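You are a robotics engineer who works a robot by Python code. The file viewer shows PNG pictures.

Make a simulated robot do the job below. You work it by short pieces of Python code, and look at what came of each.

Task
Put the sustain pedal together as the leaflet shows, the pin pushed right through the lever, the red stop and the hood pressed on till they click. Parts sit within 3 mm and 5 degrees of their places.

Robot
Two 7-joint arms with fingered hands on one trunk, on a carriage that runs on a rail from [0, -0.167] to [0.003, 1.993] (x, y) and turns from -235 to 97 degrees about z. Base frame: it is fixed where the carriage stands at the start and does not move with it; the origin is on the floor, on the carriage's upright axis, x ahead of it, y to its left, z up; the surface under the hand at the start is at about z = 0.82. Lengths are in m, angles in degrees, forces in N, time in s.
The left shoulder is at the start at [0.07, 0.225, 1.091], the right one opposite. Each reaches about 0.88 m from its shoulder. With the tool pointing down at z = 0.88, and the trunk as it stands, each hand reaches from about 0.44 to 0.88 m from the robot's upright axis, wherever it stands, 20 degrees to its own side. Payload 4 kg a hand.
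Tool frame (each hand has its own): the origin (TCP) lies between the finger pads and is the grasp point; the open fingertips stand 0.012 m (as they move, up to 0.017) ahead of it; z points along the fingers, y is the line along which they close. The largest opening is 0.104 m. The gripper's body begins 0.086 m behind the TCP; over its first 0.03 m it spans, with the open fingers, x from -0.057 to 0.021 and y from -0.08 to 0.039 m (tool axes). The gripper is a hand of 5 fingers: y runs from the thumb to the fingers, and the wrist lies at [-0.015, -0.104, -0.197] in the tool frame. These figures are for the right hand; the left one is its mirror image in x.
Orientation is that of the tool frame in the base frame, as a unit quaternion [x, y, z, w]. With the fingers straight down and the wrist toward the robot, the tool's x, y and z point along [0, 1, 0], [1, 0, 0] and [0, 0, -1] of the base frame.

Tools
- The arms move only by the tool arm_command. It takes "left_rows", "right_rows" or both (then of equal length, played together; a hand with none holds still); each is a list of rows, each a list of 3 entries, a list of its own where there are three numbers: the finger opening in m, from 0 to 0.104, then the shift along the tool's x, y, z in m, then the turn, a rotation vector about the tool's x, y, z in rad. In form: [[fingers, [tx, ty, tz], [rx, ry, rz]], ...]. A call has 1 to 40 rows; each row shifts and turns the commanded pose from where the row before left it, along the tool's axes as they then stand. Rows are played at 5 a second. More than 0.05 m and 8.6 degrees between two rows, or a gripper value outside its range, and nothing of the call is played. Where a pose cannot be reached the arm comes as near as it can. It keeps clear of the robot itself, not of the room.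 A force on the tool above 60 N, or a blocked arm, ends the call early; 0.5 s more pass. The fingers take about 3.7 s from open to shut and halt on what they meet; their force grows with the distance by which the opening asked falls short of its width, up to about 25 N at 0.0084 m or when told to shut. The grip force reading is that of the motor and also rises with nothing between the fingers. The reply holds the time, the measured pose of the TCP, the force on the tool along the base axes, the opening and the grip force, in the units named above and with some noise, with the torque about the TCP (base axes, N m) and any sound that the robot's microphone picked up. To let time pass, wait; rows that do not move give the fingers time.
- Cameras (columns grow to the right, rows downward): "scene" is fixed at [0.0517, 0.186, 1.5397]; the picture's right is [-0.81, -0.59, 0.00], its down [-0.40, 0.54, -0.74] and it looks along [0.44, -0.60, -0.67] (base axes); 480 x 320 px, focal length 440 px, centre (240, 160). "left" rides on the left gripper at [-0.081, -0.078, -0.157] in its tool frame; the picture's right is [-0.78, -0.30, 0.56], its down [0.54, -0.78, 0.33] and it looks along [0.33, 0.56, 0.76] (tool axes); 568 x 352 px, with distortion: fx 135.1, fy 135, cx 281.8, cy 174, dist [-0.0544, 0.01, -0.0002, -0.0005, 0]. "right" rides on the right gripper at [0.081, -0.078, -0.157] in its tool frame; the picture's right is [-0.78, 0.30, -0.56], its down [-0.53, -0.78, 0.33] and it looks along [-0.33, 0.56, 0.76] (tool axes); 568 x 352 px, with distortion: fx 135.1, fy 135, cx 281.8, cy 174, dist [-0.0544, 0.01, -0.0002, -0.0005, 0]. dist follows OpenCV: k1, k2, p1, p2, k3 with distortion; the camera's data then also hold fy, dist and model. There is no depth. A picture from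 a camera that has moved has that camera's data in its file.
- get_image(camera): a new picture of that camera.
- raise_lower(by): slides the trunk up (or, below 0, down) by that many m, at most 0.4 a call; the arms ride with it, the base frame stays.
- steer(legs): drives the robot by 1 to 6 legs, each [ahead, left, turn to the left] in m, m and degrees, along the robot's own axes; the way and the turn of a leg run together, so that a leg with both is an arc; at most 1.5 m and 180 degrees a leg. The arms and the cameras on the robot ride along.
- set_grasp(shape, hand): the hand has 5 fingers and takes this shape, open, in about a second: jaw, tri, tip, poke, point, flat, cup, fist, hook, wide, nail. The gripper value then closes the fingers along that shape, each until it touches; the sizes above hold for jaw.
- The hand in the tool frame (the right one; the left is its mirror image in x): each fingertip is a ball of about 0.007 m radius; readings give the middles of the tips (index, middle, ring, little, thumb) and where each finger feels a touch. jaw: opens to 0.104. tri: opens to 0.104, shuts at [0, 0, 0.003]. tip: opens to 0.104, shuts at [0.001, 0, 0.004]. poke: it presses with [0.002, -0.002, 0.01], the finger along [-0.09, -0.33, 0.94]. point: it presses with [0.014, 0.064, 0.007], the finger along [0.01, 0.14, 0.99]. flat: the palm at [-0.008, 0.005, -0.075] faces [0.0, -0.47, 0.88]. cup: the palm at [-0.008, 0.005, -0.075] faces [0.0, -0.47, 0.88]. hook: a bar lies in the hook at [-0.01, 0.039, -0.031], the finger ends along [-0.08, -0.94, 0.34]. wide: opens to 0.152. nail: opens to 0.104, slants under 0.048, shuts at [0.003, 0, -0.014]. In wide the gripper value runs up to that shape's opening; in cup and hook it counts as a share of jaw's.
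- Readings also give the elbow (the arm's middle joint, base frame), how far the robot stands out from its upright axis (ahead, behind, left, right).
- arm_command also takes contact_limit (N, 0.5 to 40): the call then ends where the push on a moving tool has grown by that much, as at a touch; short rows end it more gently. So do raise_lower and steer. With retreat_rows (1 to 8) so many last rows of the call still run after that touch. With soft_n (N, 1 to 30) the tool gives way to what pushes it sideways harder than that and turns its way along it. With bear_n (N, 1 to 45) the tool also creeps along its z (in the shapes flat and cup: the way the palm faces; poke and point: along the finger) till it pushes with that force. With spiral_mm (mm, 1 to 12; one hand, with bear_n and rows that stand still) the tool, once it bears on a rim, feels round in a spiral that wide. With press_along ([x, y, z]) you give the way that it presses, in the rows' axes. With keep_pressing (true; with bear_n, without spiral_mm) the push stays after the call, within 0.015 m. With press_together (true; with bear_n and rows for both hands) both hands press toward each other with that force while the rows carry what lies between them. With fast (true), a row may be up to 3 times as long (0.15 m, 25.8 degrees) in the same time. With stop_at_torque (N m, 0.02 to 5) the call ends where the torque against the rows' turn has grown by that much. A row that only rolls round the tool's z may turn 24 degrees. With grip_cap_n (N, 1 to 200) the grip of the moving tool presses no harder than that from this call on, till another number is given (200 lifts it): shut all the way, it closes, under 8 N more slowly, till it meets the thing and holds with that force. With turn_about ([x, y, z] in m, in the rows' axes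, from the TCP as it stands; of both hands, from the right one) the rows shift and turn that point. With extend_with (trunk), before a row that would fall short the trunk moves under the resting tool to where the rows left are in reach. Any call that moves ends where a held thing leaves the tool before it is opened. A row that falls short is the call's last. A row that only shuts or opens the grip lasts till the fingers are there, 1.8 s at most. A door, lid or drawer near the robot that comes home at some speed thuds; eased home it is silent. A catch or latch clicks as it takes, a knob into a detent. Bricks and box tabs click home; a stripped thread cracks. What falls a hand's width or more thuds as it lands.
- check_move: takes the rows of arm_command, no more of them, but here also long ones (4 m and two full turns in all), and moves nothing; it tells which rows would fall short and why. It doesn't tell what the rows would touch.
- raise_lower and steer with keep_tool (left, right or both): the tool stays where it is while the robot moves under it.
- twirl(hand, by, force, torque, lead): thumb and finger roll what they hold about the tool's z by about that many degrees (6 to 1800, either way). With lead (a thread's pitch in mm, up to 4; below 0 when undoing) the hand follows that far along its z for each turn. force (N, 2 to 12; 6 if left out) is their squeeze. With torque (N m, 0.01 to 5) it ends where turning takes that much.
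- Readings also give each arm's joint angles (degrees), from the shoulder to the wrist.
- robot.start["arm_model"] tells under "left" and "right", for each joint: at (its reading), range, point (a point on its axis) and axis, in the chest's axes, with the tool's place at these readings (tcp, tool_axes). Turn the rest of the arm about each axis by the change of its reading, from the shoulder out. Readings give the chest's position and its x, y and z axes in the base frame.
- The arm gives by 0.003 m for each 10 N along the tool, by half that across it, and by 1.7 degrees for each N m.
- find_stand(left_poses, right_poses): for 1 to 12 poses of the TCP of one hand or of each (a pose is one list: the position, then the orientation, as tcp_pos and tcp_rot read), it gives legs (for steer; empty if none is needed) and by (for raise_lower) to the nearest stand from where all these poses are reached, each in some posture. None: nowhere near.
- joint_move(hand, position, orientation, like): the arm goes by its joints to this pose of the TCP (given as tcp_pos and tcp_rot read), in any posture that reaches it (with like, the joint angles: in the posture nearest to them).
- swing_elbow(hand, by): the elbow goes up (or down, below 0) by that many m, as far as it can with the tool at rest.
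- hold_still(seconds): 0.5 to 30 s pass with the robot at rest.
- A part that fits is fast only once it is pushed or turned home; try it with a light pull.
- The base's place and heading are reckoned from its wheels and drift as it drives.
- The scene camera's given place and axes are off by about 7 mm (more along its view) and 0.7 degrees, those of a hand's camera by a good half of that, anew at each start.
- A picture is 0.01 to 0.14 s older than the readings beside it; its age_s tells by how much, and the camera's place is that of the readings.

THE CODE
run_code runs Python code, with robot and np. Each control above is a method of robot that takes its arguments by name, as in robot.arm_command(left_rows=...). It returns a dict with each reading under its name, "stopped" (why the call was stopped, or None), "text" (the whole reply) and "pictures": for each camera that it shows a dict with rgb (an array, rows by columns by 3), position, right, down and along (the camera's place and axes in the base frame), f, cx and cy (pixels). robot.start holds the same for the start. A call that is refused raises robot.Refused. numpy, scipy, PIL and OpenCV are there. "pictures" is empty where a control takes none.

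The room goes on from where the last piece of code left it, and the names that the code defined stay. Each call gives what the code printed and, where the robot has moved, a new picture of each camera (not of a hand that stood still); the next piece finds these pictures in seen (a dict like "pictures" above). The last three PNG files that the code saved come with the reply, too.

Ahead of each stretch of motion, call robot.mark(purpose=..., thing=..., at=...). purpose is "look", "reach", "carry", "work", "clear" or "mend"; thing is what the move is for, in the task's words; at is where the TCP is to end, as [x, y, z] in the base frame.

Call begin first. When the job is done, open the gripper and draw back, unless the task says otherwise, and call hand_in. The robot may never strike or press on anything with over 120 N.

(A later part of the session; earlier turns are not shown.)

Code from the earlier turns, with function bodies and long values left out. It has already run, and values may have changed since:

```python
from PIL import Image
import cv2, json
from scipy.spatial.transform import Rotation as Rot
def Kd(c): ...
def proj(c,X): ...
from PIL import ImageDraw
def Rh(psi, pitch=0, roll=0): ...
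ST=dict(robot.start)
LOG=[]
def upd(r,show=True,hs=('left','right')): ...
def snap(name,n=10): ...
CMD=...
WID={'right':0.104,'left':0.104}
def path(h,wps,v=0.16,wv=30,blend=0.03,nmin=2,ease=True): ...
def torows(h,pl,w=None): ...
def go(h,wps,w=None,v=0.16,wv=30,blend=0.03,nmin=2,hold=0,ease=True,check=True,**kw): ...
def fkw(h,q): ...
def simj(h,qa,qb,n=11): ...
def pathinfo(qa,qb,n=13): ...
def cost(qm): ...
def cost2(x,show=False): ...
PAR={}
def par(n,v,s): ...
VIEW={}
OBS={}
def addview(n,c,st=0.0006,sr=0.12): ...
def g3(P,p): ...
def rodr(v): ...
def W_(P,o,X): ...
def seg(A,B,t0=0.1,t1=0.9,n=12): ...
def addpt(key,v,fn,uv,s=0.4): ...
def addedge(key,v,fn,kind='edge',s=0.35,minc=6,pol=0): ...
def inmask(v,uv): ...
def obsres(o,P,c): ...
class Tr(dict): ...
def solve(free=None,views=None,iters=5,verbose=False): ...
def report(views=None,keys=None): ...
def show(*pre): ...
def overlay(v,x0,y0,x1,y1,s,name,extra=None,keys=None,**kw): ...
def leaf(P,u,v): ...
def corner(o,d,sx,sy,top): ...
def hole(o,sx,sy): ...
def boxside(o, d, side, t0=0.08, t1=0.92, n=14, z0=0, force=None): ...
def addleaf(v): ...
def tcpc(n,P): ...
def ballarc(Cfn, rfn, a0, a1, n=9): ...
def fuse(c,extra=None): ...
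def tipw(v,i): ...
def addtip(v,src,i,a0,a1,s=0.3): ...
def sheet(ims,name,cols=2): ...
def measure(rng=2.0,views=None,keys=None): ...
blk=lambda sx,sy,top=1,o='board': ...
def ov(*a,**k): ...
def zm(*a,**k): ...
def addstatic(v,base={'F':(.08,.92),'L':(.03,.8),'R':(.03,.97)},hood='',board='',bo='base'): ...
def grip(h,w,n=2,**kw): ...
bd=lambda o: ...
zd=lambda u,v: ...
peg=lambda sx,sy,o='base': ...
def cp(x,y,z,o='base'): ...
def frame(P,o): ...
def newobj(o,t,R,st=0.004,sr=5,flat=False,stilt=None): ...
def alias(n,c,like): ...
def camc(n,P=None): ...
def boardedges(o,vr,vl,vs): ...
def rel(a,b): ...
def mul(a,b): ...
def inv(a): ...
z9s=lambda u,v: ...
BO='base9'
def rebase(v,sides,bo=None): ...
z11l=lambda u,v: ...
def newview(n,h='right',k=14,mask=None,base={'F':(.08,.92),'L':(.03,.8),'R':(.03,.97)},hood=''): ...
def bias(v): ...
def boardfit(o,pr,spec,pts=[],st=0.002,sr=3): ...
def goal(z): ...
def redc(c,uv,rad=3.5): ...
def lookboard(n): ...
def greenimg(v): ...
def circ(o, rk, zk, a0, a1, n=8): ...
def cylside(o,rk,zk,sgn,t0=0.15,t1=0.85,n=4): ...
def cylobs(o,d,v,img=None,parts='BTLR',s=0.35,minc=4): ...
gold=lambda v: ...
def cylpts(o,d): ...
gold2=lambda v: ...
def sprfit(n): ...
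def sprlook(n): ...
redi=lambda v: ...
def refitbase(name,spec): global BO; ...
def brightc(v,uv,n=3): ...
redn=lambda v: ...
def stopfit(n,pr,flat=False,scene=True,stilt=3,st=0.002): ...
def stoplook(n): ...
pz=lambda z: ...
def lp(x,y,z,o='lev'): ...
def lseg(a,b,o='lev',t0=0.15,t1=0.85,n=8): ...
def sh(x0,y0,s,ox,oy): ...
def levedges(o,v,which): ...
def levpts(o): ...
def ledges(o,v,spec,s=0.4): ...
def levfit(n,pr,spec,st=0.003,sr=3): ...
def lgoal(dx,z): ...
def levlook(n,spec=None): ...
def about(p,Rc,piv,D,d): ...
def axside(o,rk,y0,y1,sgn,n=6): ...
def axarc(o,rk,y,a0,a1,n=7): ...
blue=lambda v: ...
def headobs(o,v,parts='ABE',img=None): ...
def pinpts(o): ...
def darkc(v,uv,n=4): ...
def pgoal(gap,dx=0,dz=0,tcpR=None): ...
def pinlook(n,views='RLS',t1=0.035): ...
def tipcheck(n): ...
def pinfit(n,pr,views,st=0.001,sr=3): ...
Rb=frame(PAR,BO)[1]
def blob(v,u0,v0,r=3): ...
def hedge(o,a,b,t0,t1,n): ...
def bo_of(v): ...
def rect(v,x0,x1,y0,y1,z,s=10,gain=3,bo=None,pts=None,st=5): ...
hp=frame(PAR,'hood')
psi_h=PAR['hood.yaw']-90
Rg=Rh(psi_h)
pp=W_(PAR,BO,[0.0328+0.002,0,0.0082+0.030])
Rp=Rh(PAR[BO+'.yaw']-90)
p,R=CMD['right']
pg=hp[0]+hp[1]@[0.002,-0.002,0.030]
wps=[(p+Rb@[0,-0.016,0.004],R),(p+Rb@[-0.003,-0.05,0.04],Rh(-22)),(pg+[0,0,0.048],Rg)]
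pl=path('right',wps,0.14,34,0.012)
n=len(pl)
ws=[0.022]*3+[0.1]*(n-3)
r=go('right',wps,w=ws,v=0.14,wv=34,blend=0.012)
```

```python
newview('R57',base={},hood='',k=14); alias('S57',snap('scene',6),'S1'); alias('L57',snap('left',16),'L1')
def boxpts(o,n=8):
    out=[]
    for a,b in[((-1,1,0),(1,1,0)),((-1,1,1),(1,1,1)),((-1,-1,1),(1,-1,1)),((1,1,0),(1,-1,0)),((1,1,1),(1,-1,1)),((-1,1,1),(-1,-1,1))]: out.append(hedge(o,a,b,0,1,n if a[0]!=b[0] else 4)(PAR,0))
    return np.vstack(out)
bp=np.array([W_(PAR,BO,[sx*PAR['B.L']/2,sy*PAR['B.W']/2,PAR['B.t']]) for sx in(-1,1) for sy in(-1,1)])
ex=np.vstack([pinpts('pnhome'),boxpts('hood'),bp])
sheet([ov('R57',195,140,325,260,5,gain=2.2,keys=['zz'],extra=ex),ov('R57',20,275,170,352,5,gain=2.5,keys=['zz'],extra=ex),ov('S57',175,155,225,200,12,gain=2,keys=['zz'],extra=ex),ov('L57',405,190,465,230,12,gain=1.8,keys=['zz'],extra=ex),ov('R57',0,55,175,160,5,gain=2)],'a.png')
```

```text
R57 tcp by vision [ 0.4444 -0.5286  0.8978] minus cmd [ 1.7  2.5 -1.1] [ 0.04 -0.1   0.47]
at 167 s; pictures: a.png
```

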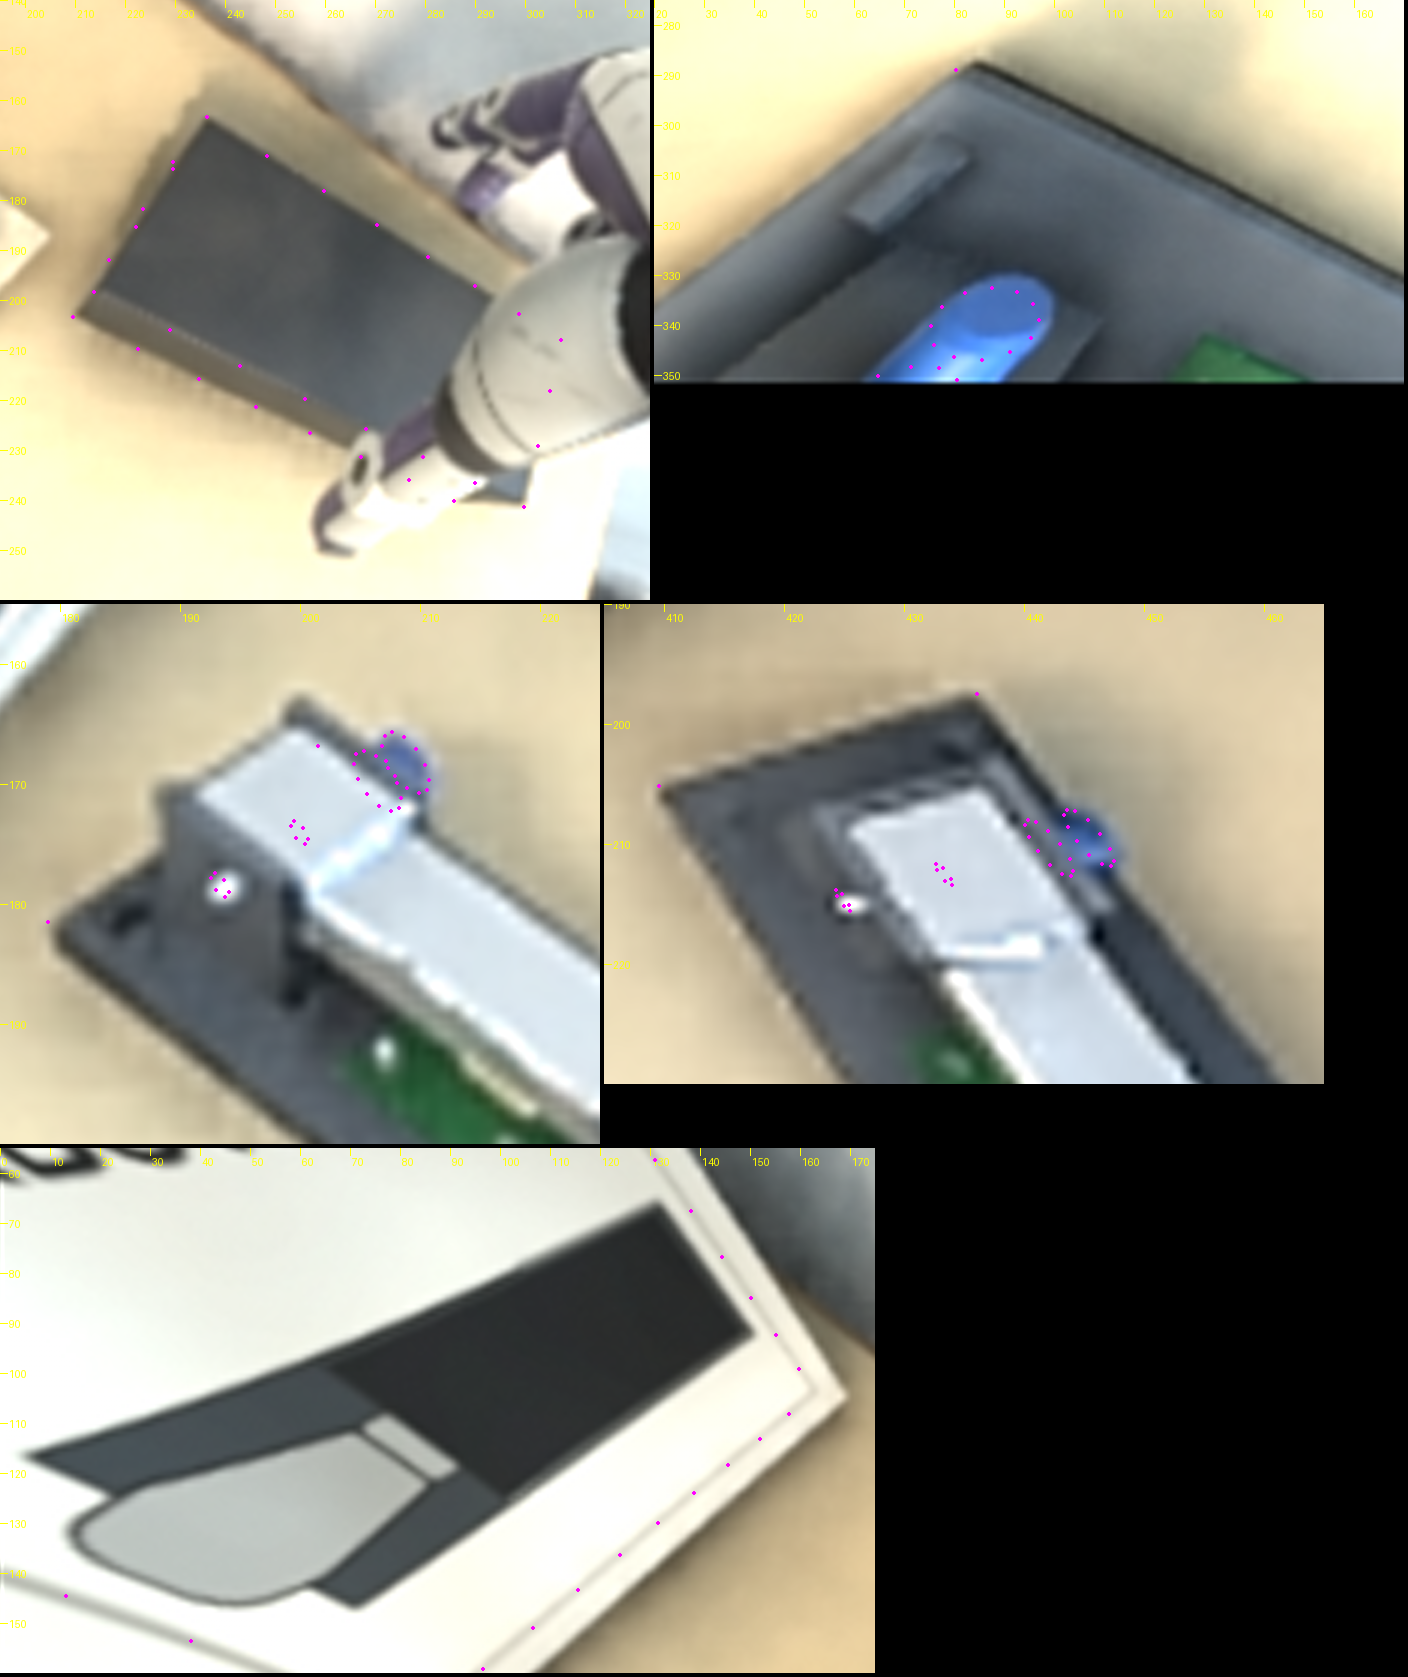

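```python
def hoodobs(v,o,key=None,L=(.48,.95),Rr=(.35,.95),K=(.1,.9),Fv=(.45,.9)):
    key=key or o
    if L: addedge(key+'L!',v,hedge(o,(-1,1,0),(1,1,0),*L,10),s=0.3)
    if Rr: addedge(key+'R!',v,hedge(o,(-1,-1,1),(1,-1,1),*Rr,10),s=0.3)
    if K: addedge(key+'K!',v,boxside(o,'H','K',*K,8),s=0.3)
    if Fv: addedge(key+'Fv!',v,hedge(o,(-1,1,0),(-1,1,1),*Fv,3),s=0.3)
hoodobs('R57','hood',Fv=None)
for g in(2.5,1.3): measure(g,views=['R57']); solve(free=['R57.'],views=['R57'],iters=3)
report(['R57'],['hood','l']); print(tcpc('R57',PAR)[0],bias('R57')*1000)
# has the base moved? same edges in the fixed views, before and after the pin
for v in('S44','S57','L44','L57'):
    rebase(v,{'L':(.05,.95),'F':(.75,.95)} if v[0]=='S' else {'L':(.05,.95),'K':(.1,.9),'R':(.4,.75)}); measure(1.5,views=[v],keys=['base']); report([v],['base'])
T=tcpc('R57',PAR); t,R_=rel(T,frame(PAR,'hood')); print('hood in tool',t*1000)
```

```text
R57  lv0[14:0.43] lv1[5:-0.17] lu2[4:0.17] lu3[9:-0.07] hoodL![10:-0.04] hoodR![10:-0.09] hoodK![8:0.21]
[ 0.44466321 -0.52830404  0.8972833 ] [ 1.93222935  2.79871055 -1.65771186]
S44  baseL[24:0.06] baseF[10:0.10]
S57  baseL[24:0.05] baseF[10:0.09]
L44  baseL[24:0.00] baseK[10:-0.15] baseR[24:-0.06]
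L57  baseL[24:-0.00] baseK[10:-0.12] baseR[24:-0.07]
hood in tool [-4.37253837  0.57791375 76.33048782]
at 167 s; pictures: none, as the robot has not moved
```

```python
p,R=CMD['right']; pg=p+R@[-0.0024,0.003,0.0475]
robot.mark(purpose='reach',thing='hood',at=pg.tolist())
r=go('right',[(pg,R)],w=0.08,v=0.07)
if r and not r['stopped'] and abs(r['right_force'][2])<3:
    r=grip('right',0.05,3,grip_cap_n=20)
```

```text
t 169.2 stopped: None
  right pos [ 0.4405 -0.5315  0.8514] d(mm) [-0.1  2.8 -0. ] drot [0.11 0.   0.38] F [0.0, 0.0, 0.8] T [0.04, 0.02, 0.01] w 0.0793 gf 0.0
    idx [0.0087, 0.0458, 0.0038] th [0.0005, -0.0468, 0.0029] q [105.6, 35.7, -122.2, 86.5, 68.4, -80.0, 112.8] elbow [0.1232, -0.5018, 1.1611] chest z 1.0938
  >> right joints allow a turn about the tool's z of: [90.0, -180.0]
t 170.8 stopped: None
  right pos [ 0.4407 -0.5314  0.8512] d(mm) [ 0.1  2.9 -0.2] drot [0.11 0.   0.38] F [0.3, 0.2, -0.3] T [0.04, 0.02, -0.02] w 0.0563 gf 19.3
    idx [0.0094, 0.0339, 0.0036] th [0.0006, -0.0394, 0.0026] q [105.6, 35.7, -122.2, 86.5, 68.4, -80.0, 112.8] elbow [0.1232, -0.5018, 1.1611] chest z 1.0938
  >> left_mean force: [0.02, 0.18, -0.25]
  >> right_mean force: [-0.13, 0.01, -0.02]
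  >> right_touch: [[0.0088, 0.0307, 0.0038], [-0.0084, 0.0296, 0.0039], -, -, [0.0003, -0.0337, 0.003]]
  >> right joints allow a turn about the tool's z of: [90.0, -180.0]
at 171 s; pictures: scene, right
```

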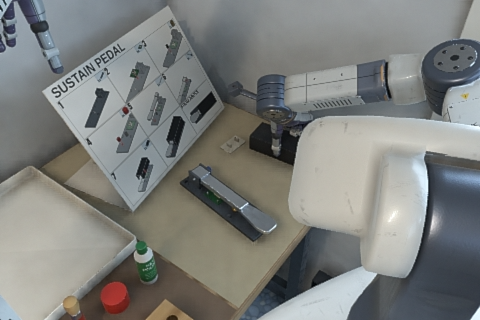

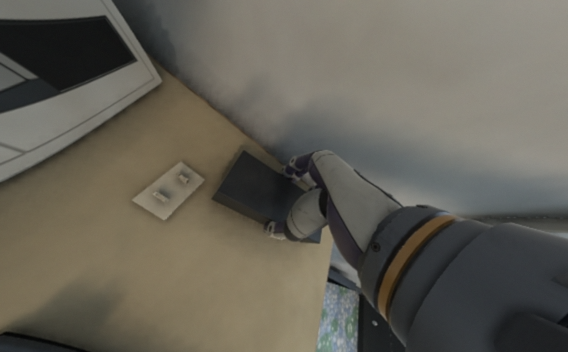

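```python
newview('R58',base={},hood='',k=20); alias('S58',snap('scene',6),'S1'); alias('L58',snap('left',16),'L1')
newobj('hd58',*frame(PAR,'hood'),flat=True)
hoodobs('R58','hd58',L=(.55,.95),Rr=(.62,.95),Fv=(.55,.85))
addedge('hd58L!','S58',hedge('hd58',(-1,1,0),(1,1,0),.3,.95,10),s=0.3); addedge('hd58Kv!','S58',hedge('hd58',(1,1,0),(1,1,1),.2,.8,4),s=0.3); addedge('hd58Kt!','S58',hedge('hd58',(1,1,1),(1,-1,1),.1,.8,6),s=0.3)
for g in(2.5,1.3): measure(g,views=['R58','S58']); solve(free=['R58.','hd58.'],views=['R58','S58'],iters=3)
report(['R58','S58'],['hd','l']); show('hood.','hd58.'); print(bias('R58')*1000)
HH=rel(tcpc('R58',PAR),frame(PAR,'hd58')); print(HH[0]*1000,np.round(HH[1],3))
ex=boxpts('hd58')
sheet([ov('R58',200,135,335,255,7,gain=2.5,keys=['hd']),ov('S58',240,112,310,172,10,gain=2.5,keys=['hd']),zm(VIEW['R58'],200,135,335,255,7,gain=4)],'a.png')
```

```text
R58 tcp by vision [ 0.4414 -0.5331  0.8513] minus cmd [ 0.8  1.2 -0.1] [0.14 0.02 0.39]
R58  lv0[11:-0.01] lu3[5:0.01] hd58L![10:0.13] hd58R![10:-0.10] hd58K![8:0.10] hd58Fv![3:0.01]
S58  hd58L![10:-0.15] hd58Kv![4:0.24] hd58Kt![6:-0.03]
hood.x=440.57±0.06  hood.y=-529.27±0.08  hood.yaw=4.67±0.06
hd58.x=440.52±0.23  hd58.y=-531.06±0.30  hd58.yaw=5.28±0.15
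[ 0.95744536  1.26552988 -0.51797331]
[-0.87097366 -1.98406515 29.98540476] [[ 1.    -0.004  0.001]
 [-0.004 -1.    -0.002]
 [ 0.001  0.002 -1.   ]]
at 171 s; pictures: a.png
```

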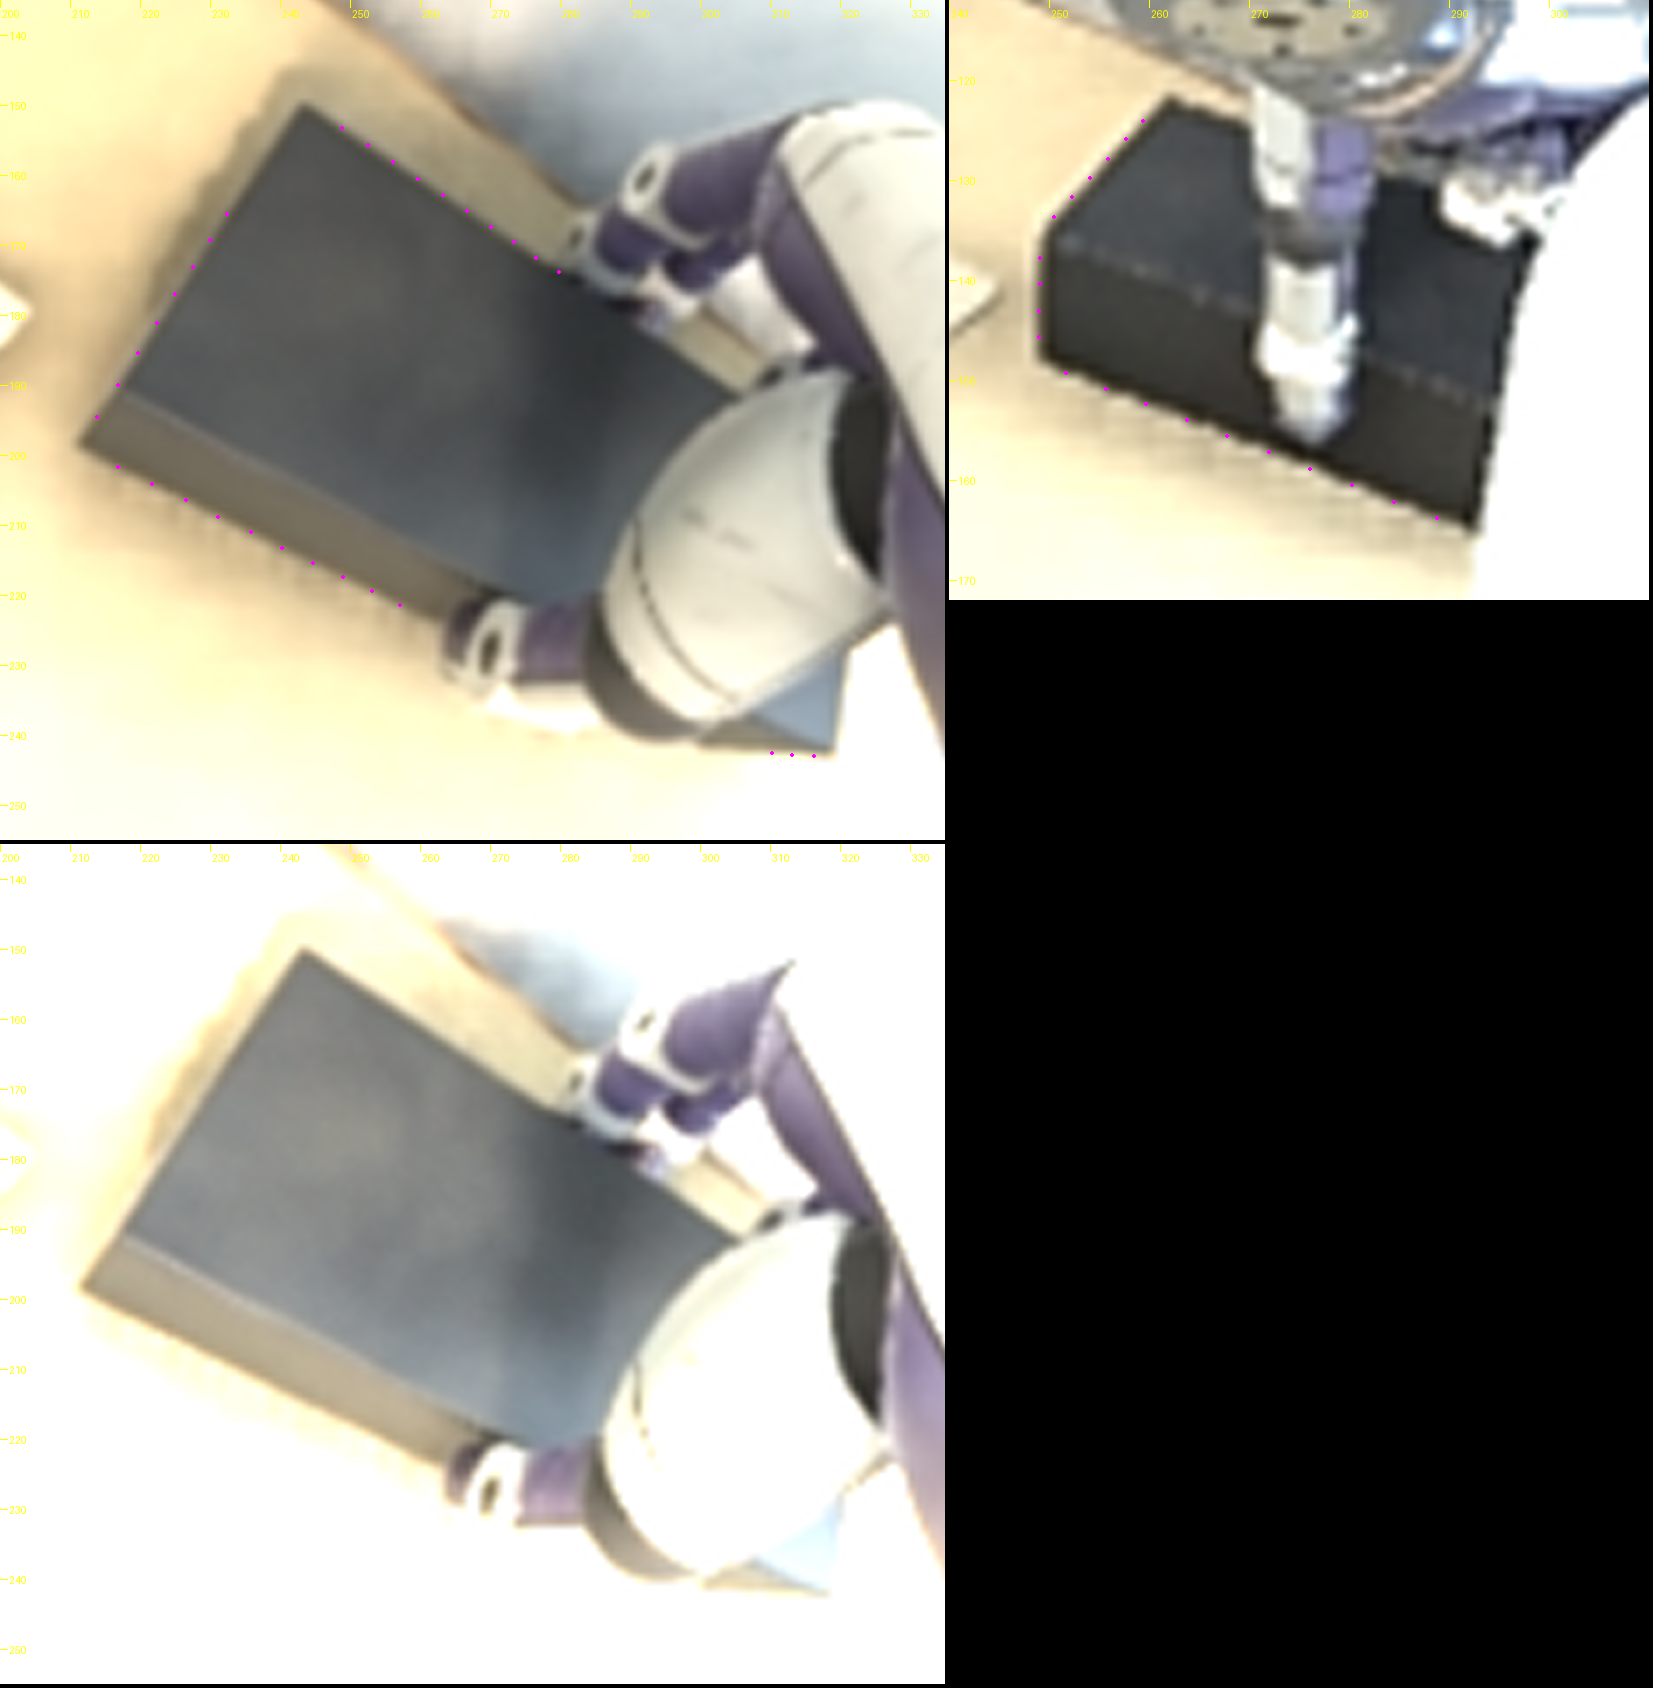

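```python
HX=0.0328; HZ=0.0082
def hgoal(dz,dx=0,dy=0): return mul(mul(frame(PAR,BO),(np.array([HX+dx,dy,HZ+dz]),np.eye(3))),inv(HH))
p,R=CMD['right']; P1,R1=hgoal(0.044); db=Rot.from_rotvec(np.radians([0.1,0.02,0.4])).as_matrix(); R1=db.T@R1; P1=P1-[0.001,0.0012,-0.0003]
robot.mark(purpose='carry',thing='hood',at=hgoal(0)[0].tolist())
r=go('right',[(p+[0,0.004,0.066],R),(P1+[0,-0.02,0.012],R1),(P1,R1)],v=0.12,blend=0.02)
```

```text
t 174.1 stopped: None
  right pos [ 0.4866 -0.322   0.9028] d(mm) [ 1.7  1.7 -0.6] drot [ 0.23  0.18 -0.09] F [-0.3, 0.4, -1.4] T [-0.01, 0.02, -0.03] w 0.0563 gf 18.3
    idx [0.0094, 0.0339, 0.0036] th [0.0006, -0.0394, 0.0026] q [107.1, 9.5, -113.4, 80.9, 86.3, -101.2, 138.2] elbow [0.2356, -0.394, 1.1876] chest z 1.0933
  >> right_touch: [[0.0083, 0.03, 0.0038], [-0.0089, 0.0297, 0.0044], -, -, [0.0003, -0.0342, 0.0028]]
  >> right joints allow a turn about the tool's z of: [60.0, -280.0]
at 174 s; pictures: scene, right
```

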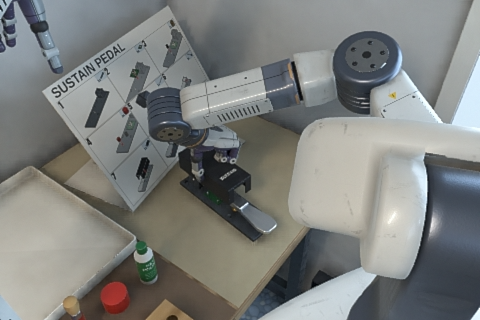

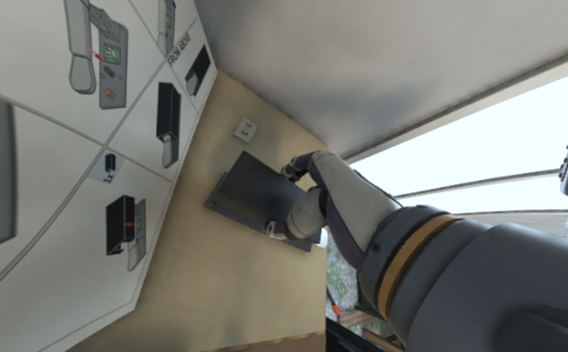

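```python
def hoodshow(n,o,gain=2.6):
    ex=boxpts(o)
    sheet([ov('R'+n,195,140,335,260,7,gain=gain,keys=[o,'base']),ov('S'+n,172,135,272,235,8,gain=gain,keys=[o],extra=ex),ov('L'+n,395,180,515,300,7,gain=gain*.8,keys=[o],extra=ex),zm(VIEW['S'+n],172,135,272,235,8,gain=gain)],'a.png')
def hoodrel(fr,nm=''):
    t,R=rel(frame(PAR,BO),fr); d=(t-[HX,0,HZ])*1000; w=np.degrees(Rot.from_matrix(R).as_rotvec()); print(nm,'hood - place (mm)',d.round(2),'rot',w.round(2)); return d,w
n='59'
newview('R'+n,base={'L':(.45,.97)},k=20); alias('S'+n,snap('scene',6),'S1'); alias('L'+n,snap('left',16),'L1')
pr=mul(tcpc('R'+n,PAR),HH); hoodrel(pr,'by grasp'); newobj('hd'+n,*pr,st=0.001,sr=1)
hoodobs('R'+n,'hd'+n,L=(.55,.95),Rr=(.62,.95),Fv=(.55,.85)); measure(2,views=['R'+n],keys=['hd']); report(['R'+n],['hd','base','l'])
hoodshow(n,'hd'+n)
```

```text
R59 tcp by vision [ 0.4862 -0.3231  0.9035] minus cmd [1.3 0.6 0.1] [ 0.16  0.3  -0.06]
by grasp hood - place (mm) [ 0.26 -0.54 44.38] rot [ 0.01  0.29 -0.46]
R59  lu0[4:-0.01] lv0[30:0.20] lu1[12:-0.22] lv1[22:-0.12] lu2[11:-0.01] baseL[19:0.24] hd59R![10:-0.02] hd59K![7:0.18] hd59Fv![3:-0.40]
at 174 s; pictures: a.png
```

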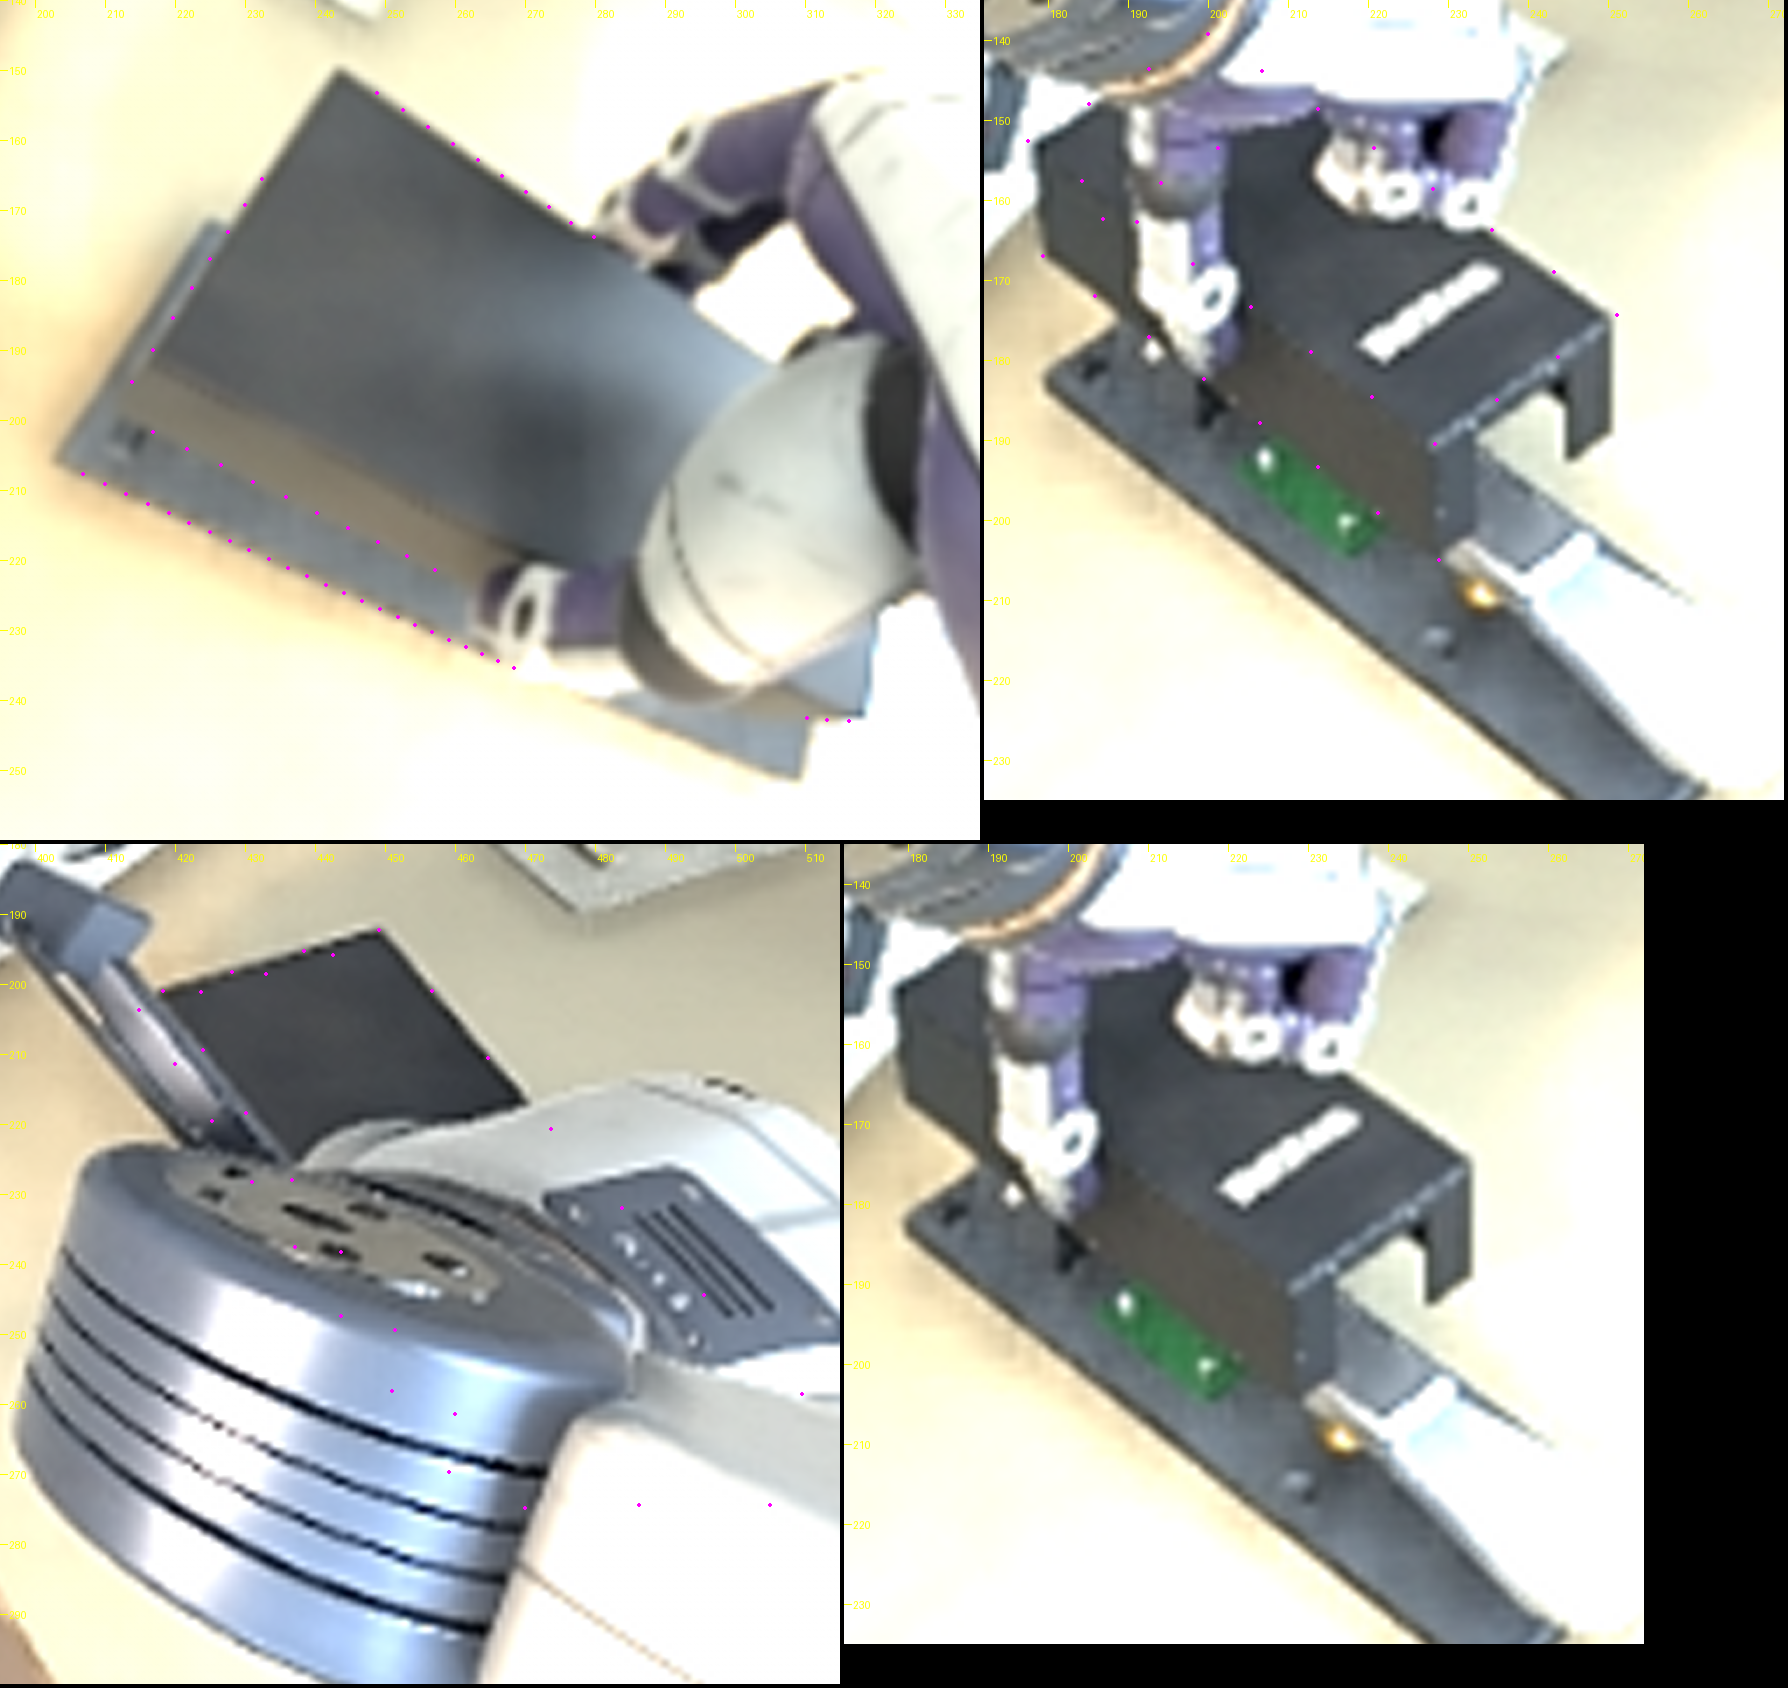

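```python
def hoodfit(n,K=(.15,.95),Rr=(.62,.95)):
    o='hd'+n; vs=['R'+n,'S'+n,'L'+n]
    addedge('baseK','R'+n,boxside(BO,'B','K',*K,8),s=0.3); addedge('baseL2!','R'+n,boxside(BO,'B','L',.02,.2,6),s=0.3); addedge('baseF!','R'+n,boxside(BO,'B','F',.82,.96,3),s=0.3)
    hoodobs('R'+n,o,L=None,Rr=Rr,K=None,Fv=None)
    addedge(o+'K!','R'+n,hedge(o,(1,-1,1),(1,1,1),.06,.36,5),s=0.3); addedge(o+'Ft!','R'+n,hedge(o,(-1,1,1),(-1,-1,1),.05,.24,3),s=0.3)
    for k,(a,b,t0,t1,m) in dict(Kv=((1,1,0),(1,1,1),.15,.85,5),Fv=((-1,-1,0),(-1,-1,1),.25,.85,5),R=((-1,-1,1),(1,-1,1),.03,.22,6)).items(): addedge(o+k+'!','S'+n,hedge(o,a,b,t0,t1,m),s=0.3)
    addedge(o+'Ft!','S'+n,hedge(o,(-1,1,1),(-1,-1,1),.1,.9,6),'bright',s=0.5,minc=1)
    addedge(o+'K!','L'+n,hedge(o,(1,-1,1),(1,1,1),.08,.8,8),s=0.3); addedge(o+'R!','L'+n,hedge(o,(-1,-1,1),(1,-1,1),.7,.97,8),s=0.3)
    for g in(2.0,1.2): measure(g,views=vs); solve(free=['R'+n+'.',o+'.'],views=vs,iters=3)
    report(vs,['hd','base']); hoodrel(mul(tcpc('R'+n,PAR),HH),'by grasp'); print('bias',(bias('R'+n)*1000).round(2)); return hoodrel(frame(PAR,o),'seen')
for k in [k for k in OBS if k[0]=='R59' and k[1].startswith('hd')]: OBS.pop(k)
d,w=hoodfit('59'); show('hd59.'); hoodshow('59','hd59',2.0)
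```

```text
R59  baseL[19:0.23] baseK[8:-0.31] baseL2![6:0.06] baseF![3:0.08] hd59R![10:0.06] hd59K![5:-0.09] hd59Ft![3:-0.17]
S59  hd59Kv![5:-0.01] hd59Fv![5:0.03] hd59R![6:0.07] hd59Ft![6:-0.27]
L59  hd59K![8:-0.02] hd59R![8:-0.10]
by grasp hood - place (mm) [ 0.16 -0.54 44.33] rot [ 0.    0.25 -0.46]
bias [1.19 0.62 0.02]
seen hood - place (mm) [ 0.92 -0.15 44.12] rot [ 0.82  0.49 -1.05]
hd59.x=486.27±0.21  hd59.y=-320.59±0.27  hd59.yaw=-9.50±0.20  hd59.z=52.32±0.33  hd59.roll=0.82±0.61  hd59.pitch=0.49±0.27
at 174 s; pictures: a.png
```

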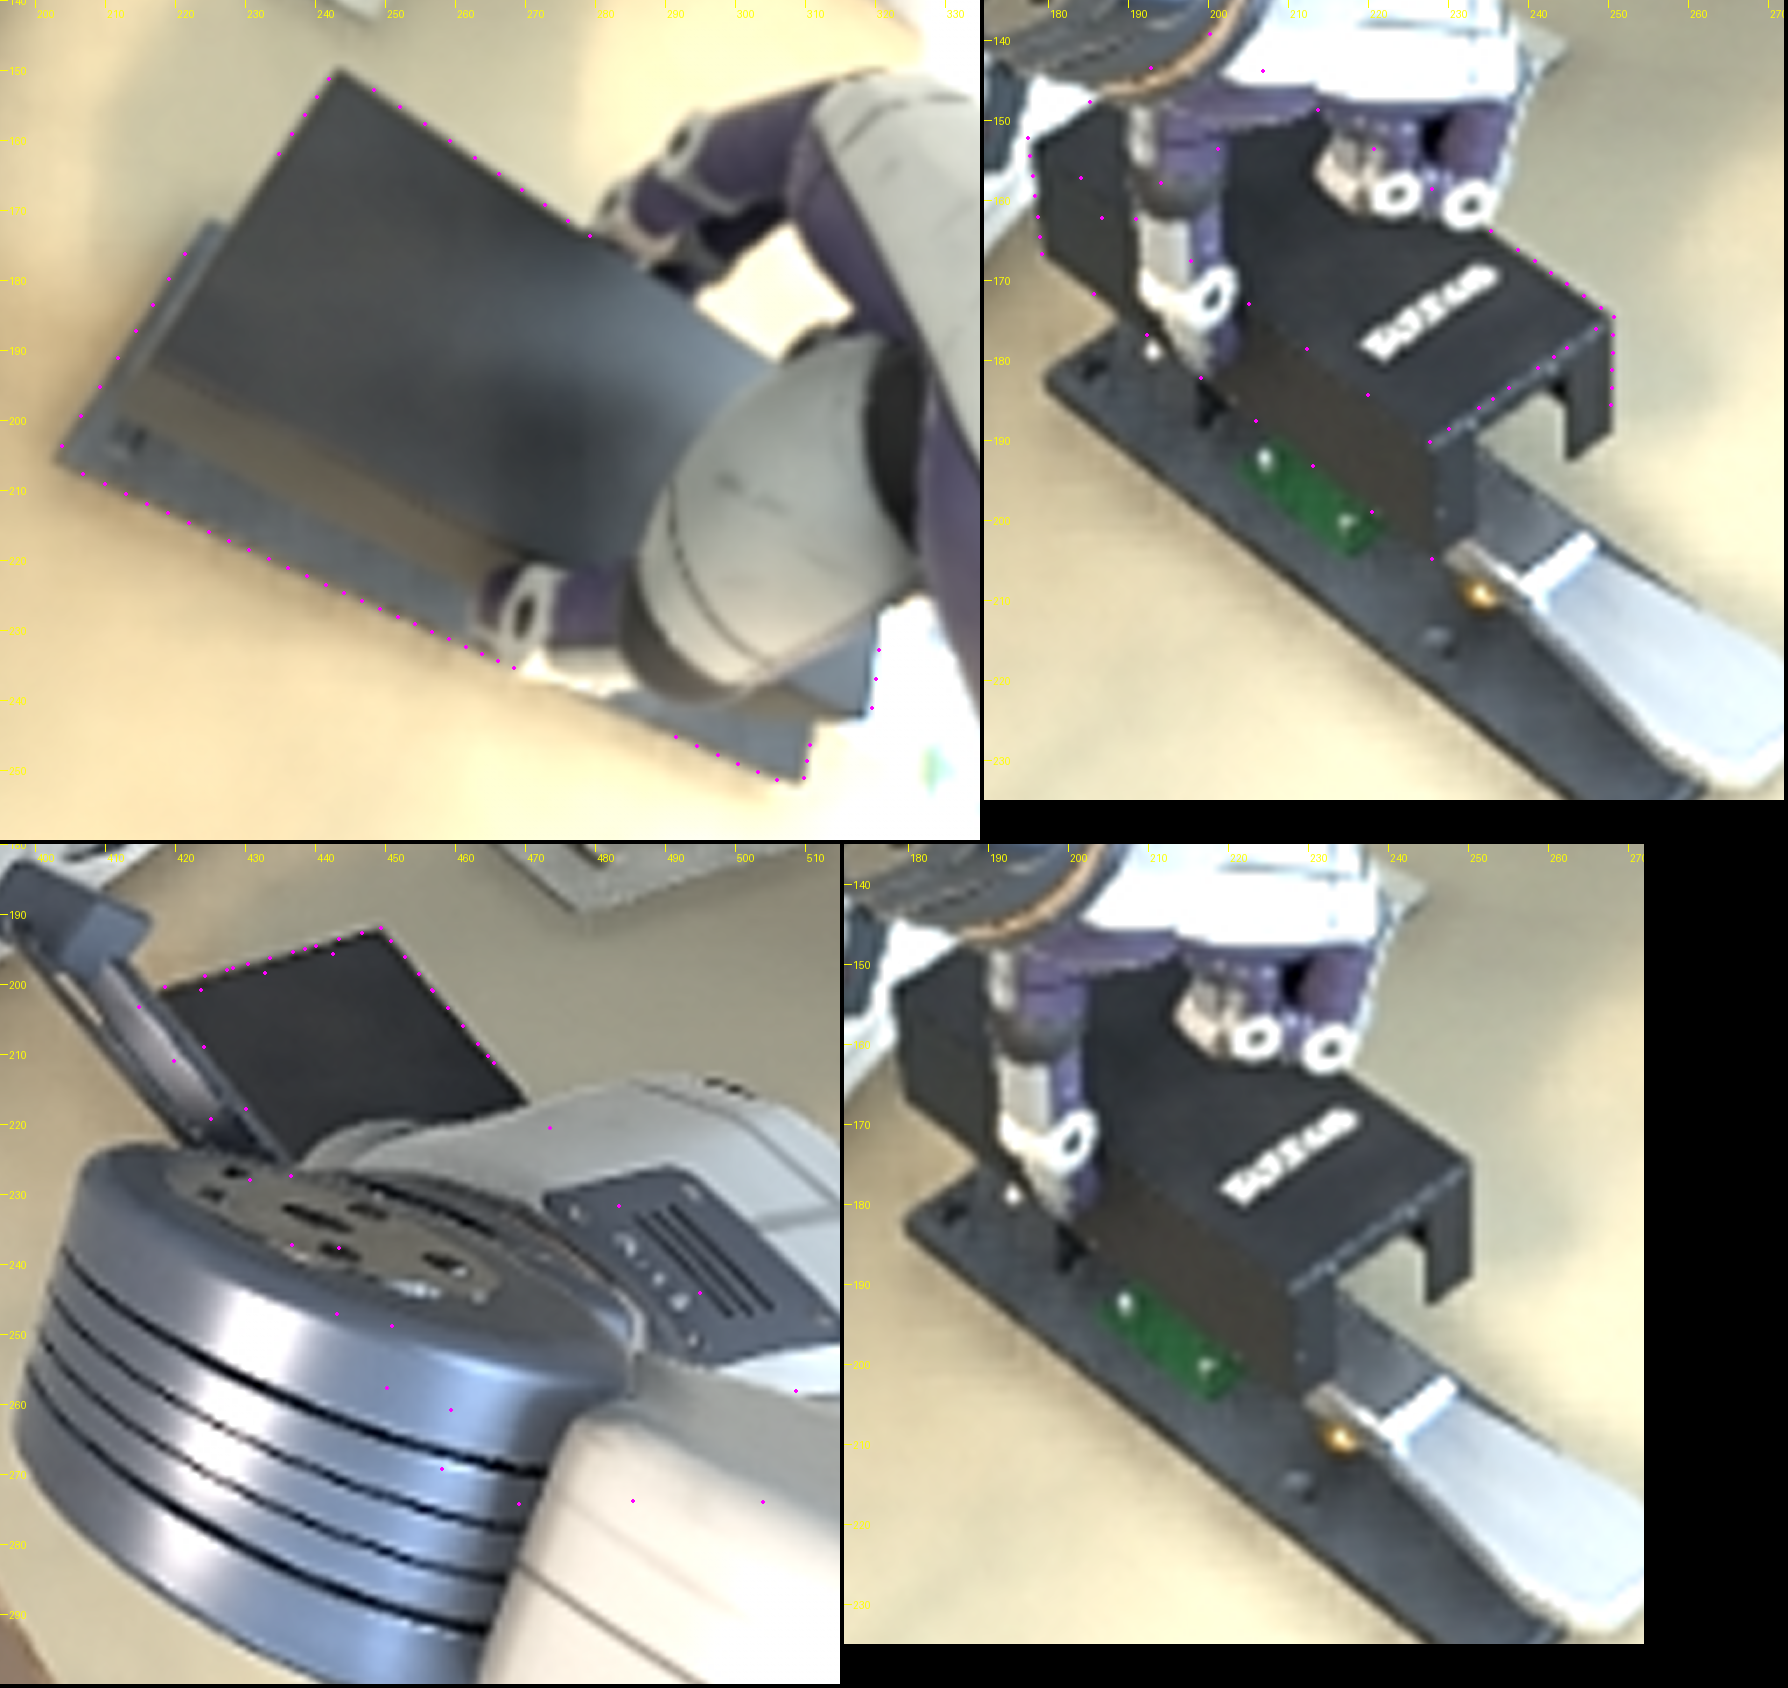

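```python
def hmove(d,w):
    """commanded pose after shifting the hood by d (mm) and turning it by w (deg), base's axes"""
    p,R=CMD['right']; D=Rot.from_rotvec(Rb@np.radians(w)).as_matrix(); c=p+R@HH[0]
    return c+D@(p-c)+Rb@np.array(d)/1000, D@R
a=hmove([-0.6,0.3,-8],[0,-0.35,0.8]); b=hmove([-0.6,0.3,-35],[0,-0.35,0.8])
r=go('right',[a,b],v=0.024,blend=0.004,contact_limit=2.5)
def hoodlook(n,**kw):
    newview('R'+n,base={'L':(.5,.97)},k=20); alias('S'+n,snap('scene',6),'S1'); alias('L'+n,snap('left',16),'L1')
    newobj('hd'+n,*mul(tcpc('R'+n,PAR),HH),st=0.001,sr=1,stilt=0.5); out=hoodfit(n,**kw); hoodshow(n,'hd'+n,2.2); return out
d,w=hoodlook('60')
```

```text
t 176.4 stopped: None
  right pos [ 0.484  -0.3217  0.8688] d(mm) [-0.2  1.5  0.4] drot [ 0.23 -0.16  0.02] F [-1.0, 0.1, -0.4] T [-0.03, 0.0, 0.01] w 0.0563 gf 18.7
    idx [0.0094, 0.0339, 0.0036] th [0.0006, -0.0394, 0.0026] q [103.9, 9.8, -114.6, 82.4, 83.2, -98.6, 140.6] elbow [0.2379, -0.3967, 1.1667] chest z 1.0933
  >> right_touch: [[0.0099, 0.0297, 0.0041], [-0.0088, 0.0301, 0.0043], -, -, [0.0001, -0.0334, 0.0031]]
  >> right joints allow a turn about the tool's z of: [50.0, -280.0]
R60 tcp by vision [ 0.4843 -0.3218  0.8689] minus cmd [0.1 1.5 0.5] [ 0.18 -0.06  0.17]
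R60  baseL[18:0.21] baseK[8:-0.16] baseL2![6:0.07] baseF![3:0.12] hd60R![10:0.07] hd60K![5:-0.04] hd60Ft![2:-0.26]
S60  hd60Kv![5:-0.03] hd60Fv![5:-0.05] hd60R![6:0.10] hd60Ft![6:-0.22]
L60  hd60K![8:-0.32] hd60R![8:-0.06]
by grasp hood - place (mm) [-1.43  0.48  9.59] rot [ 0.09 -0.51  0.59]
bias [0.11 1.47 0.29]
seen hood - place (mm) [-0.64  0.77  9.44] rot [ 0.47 -0.19 -0.07]
at 176 s; pictures: scene, right, a.png
```

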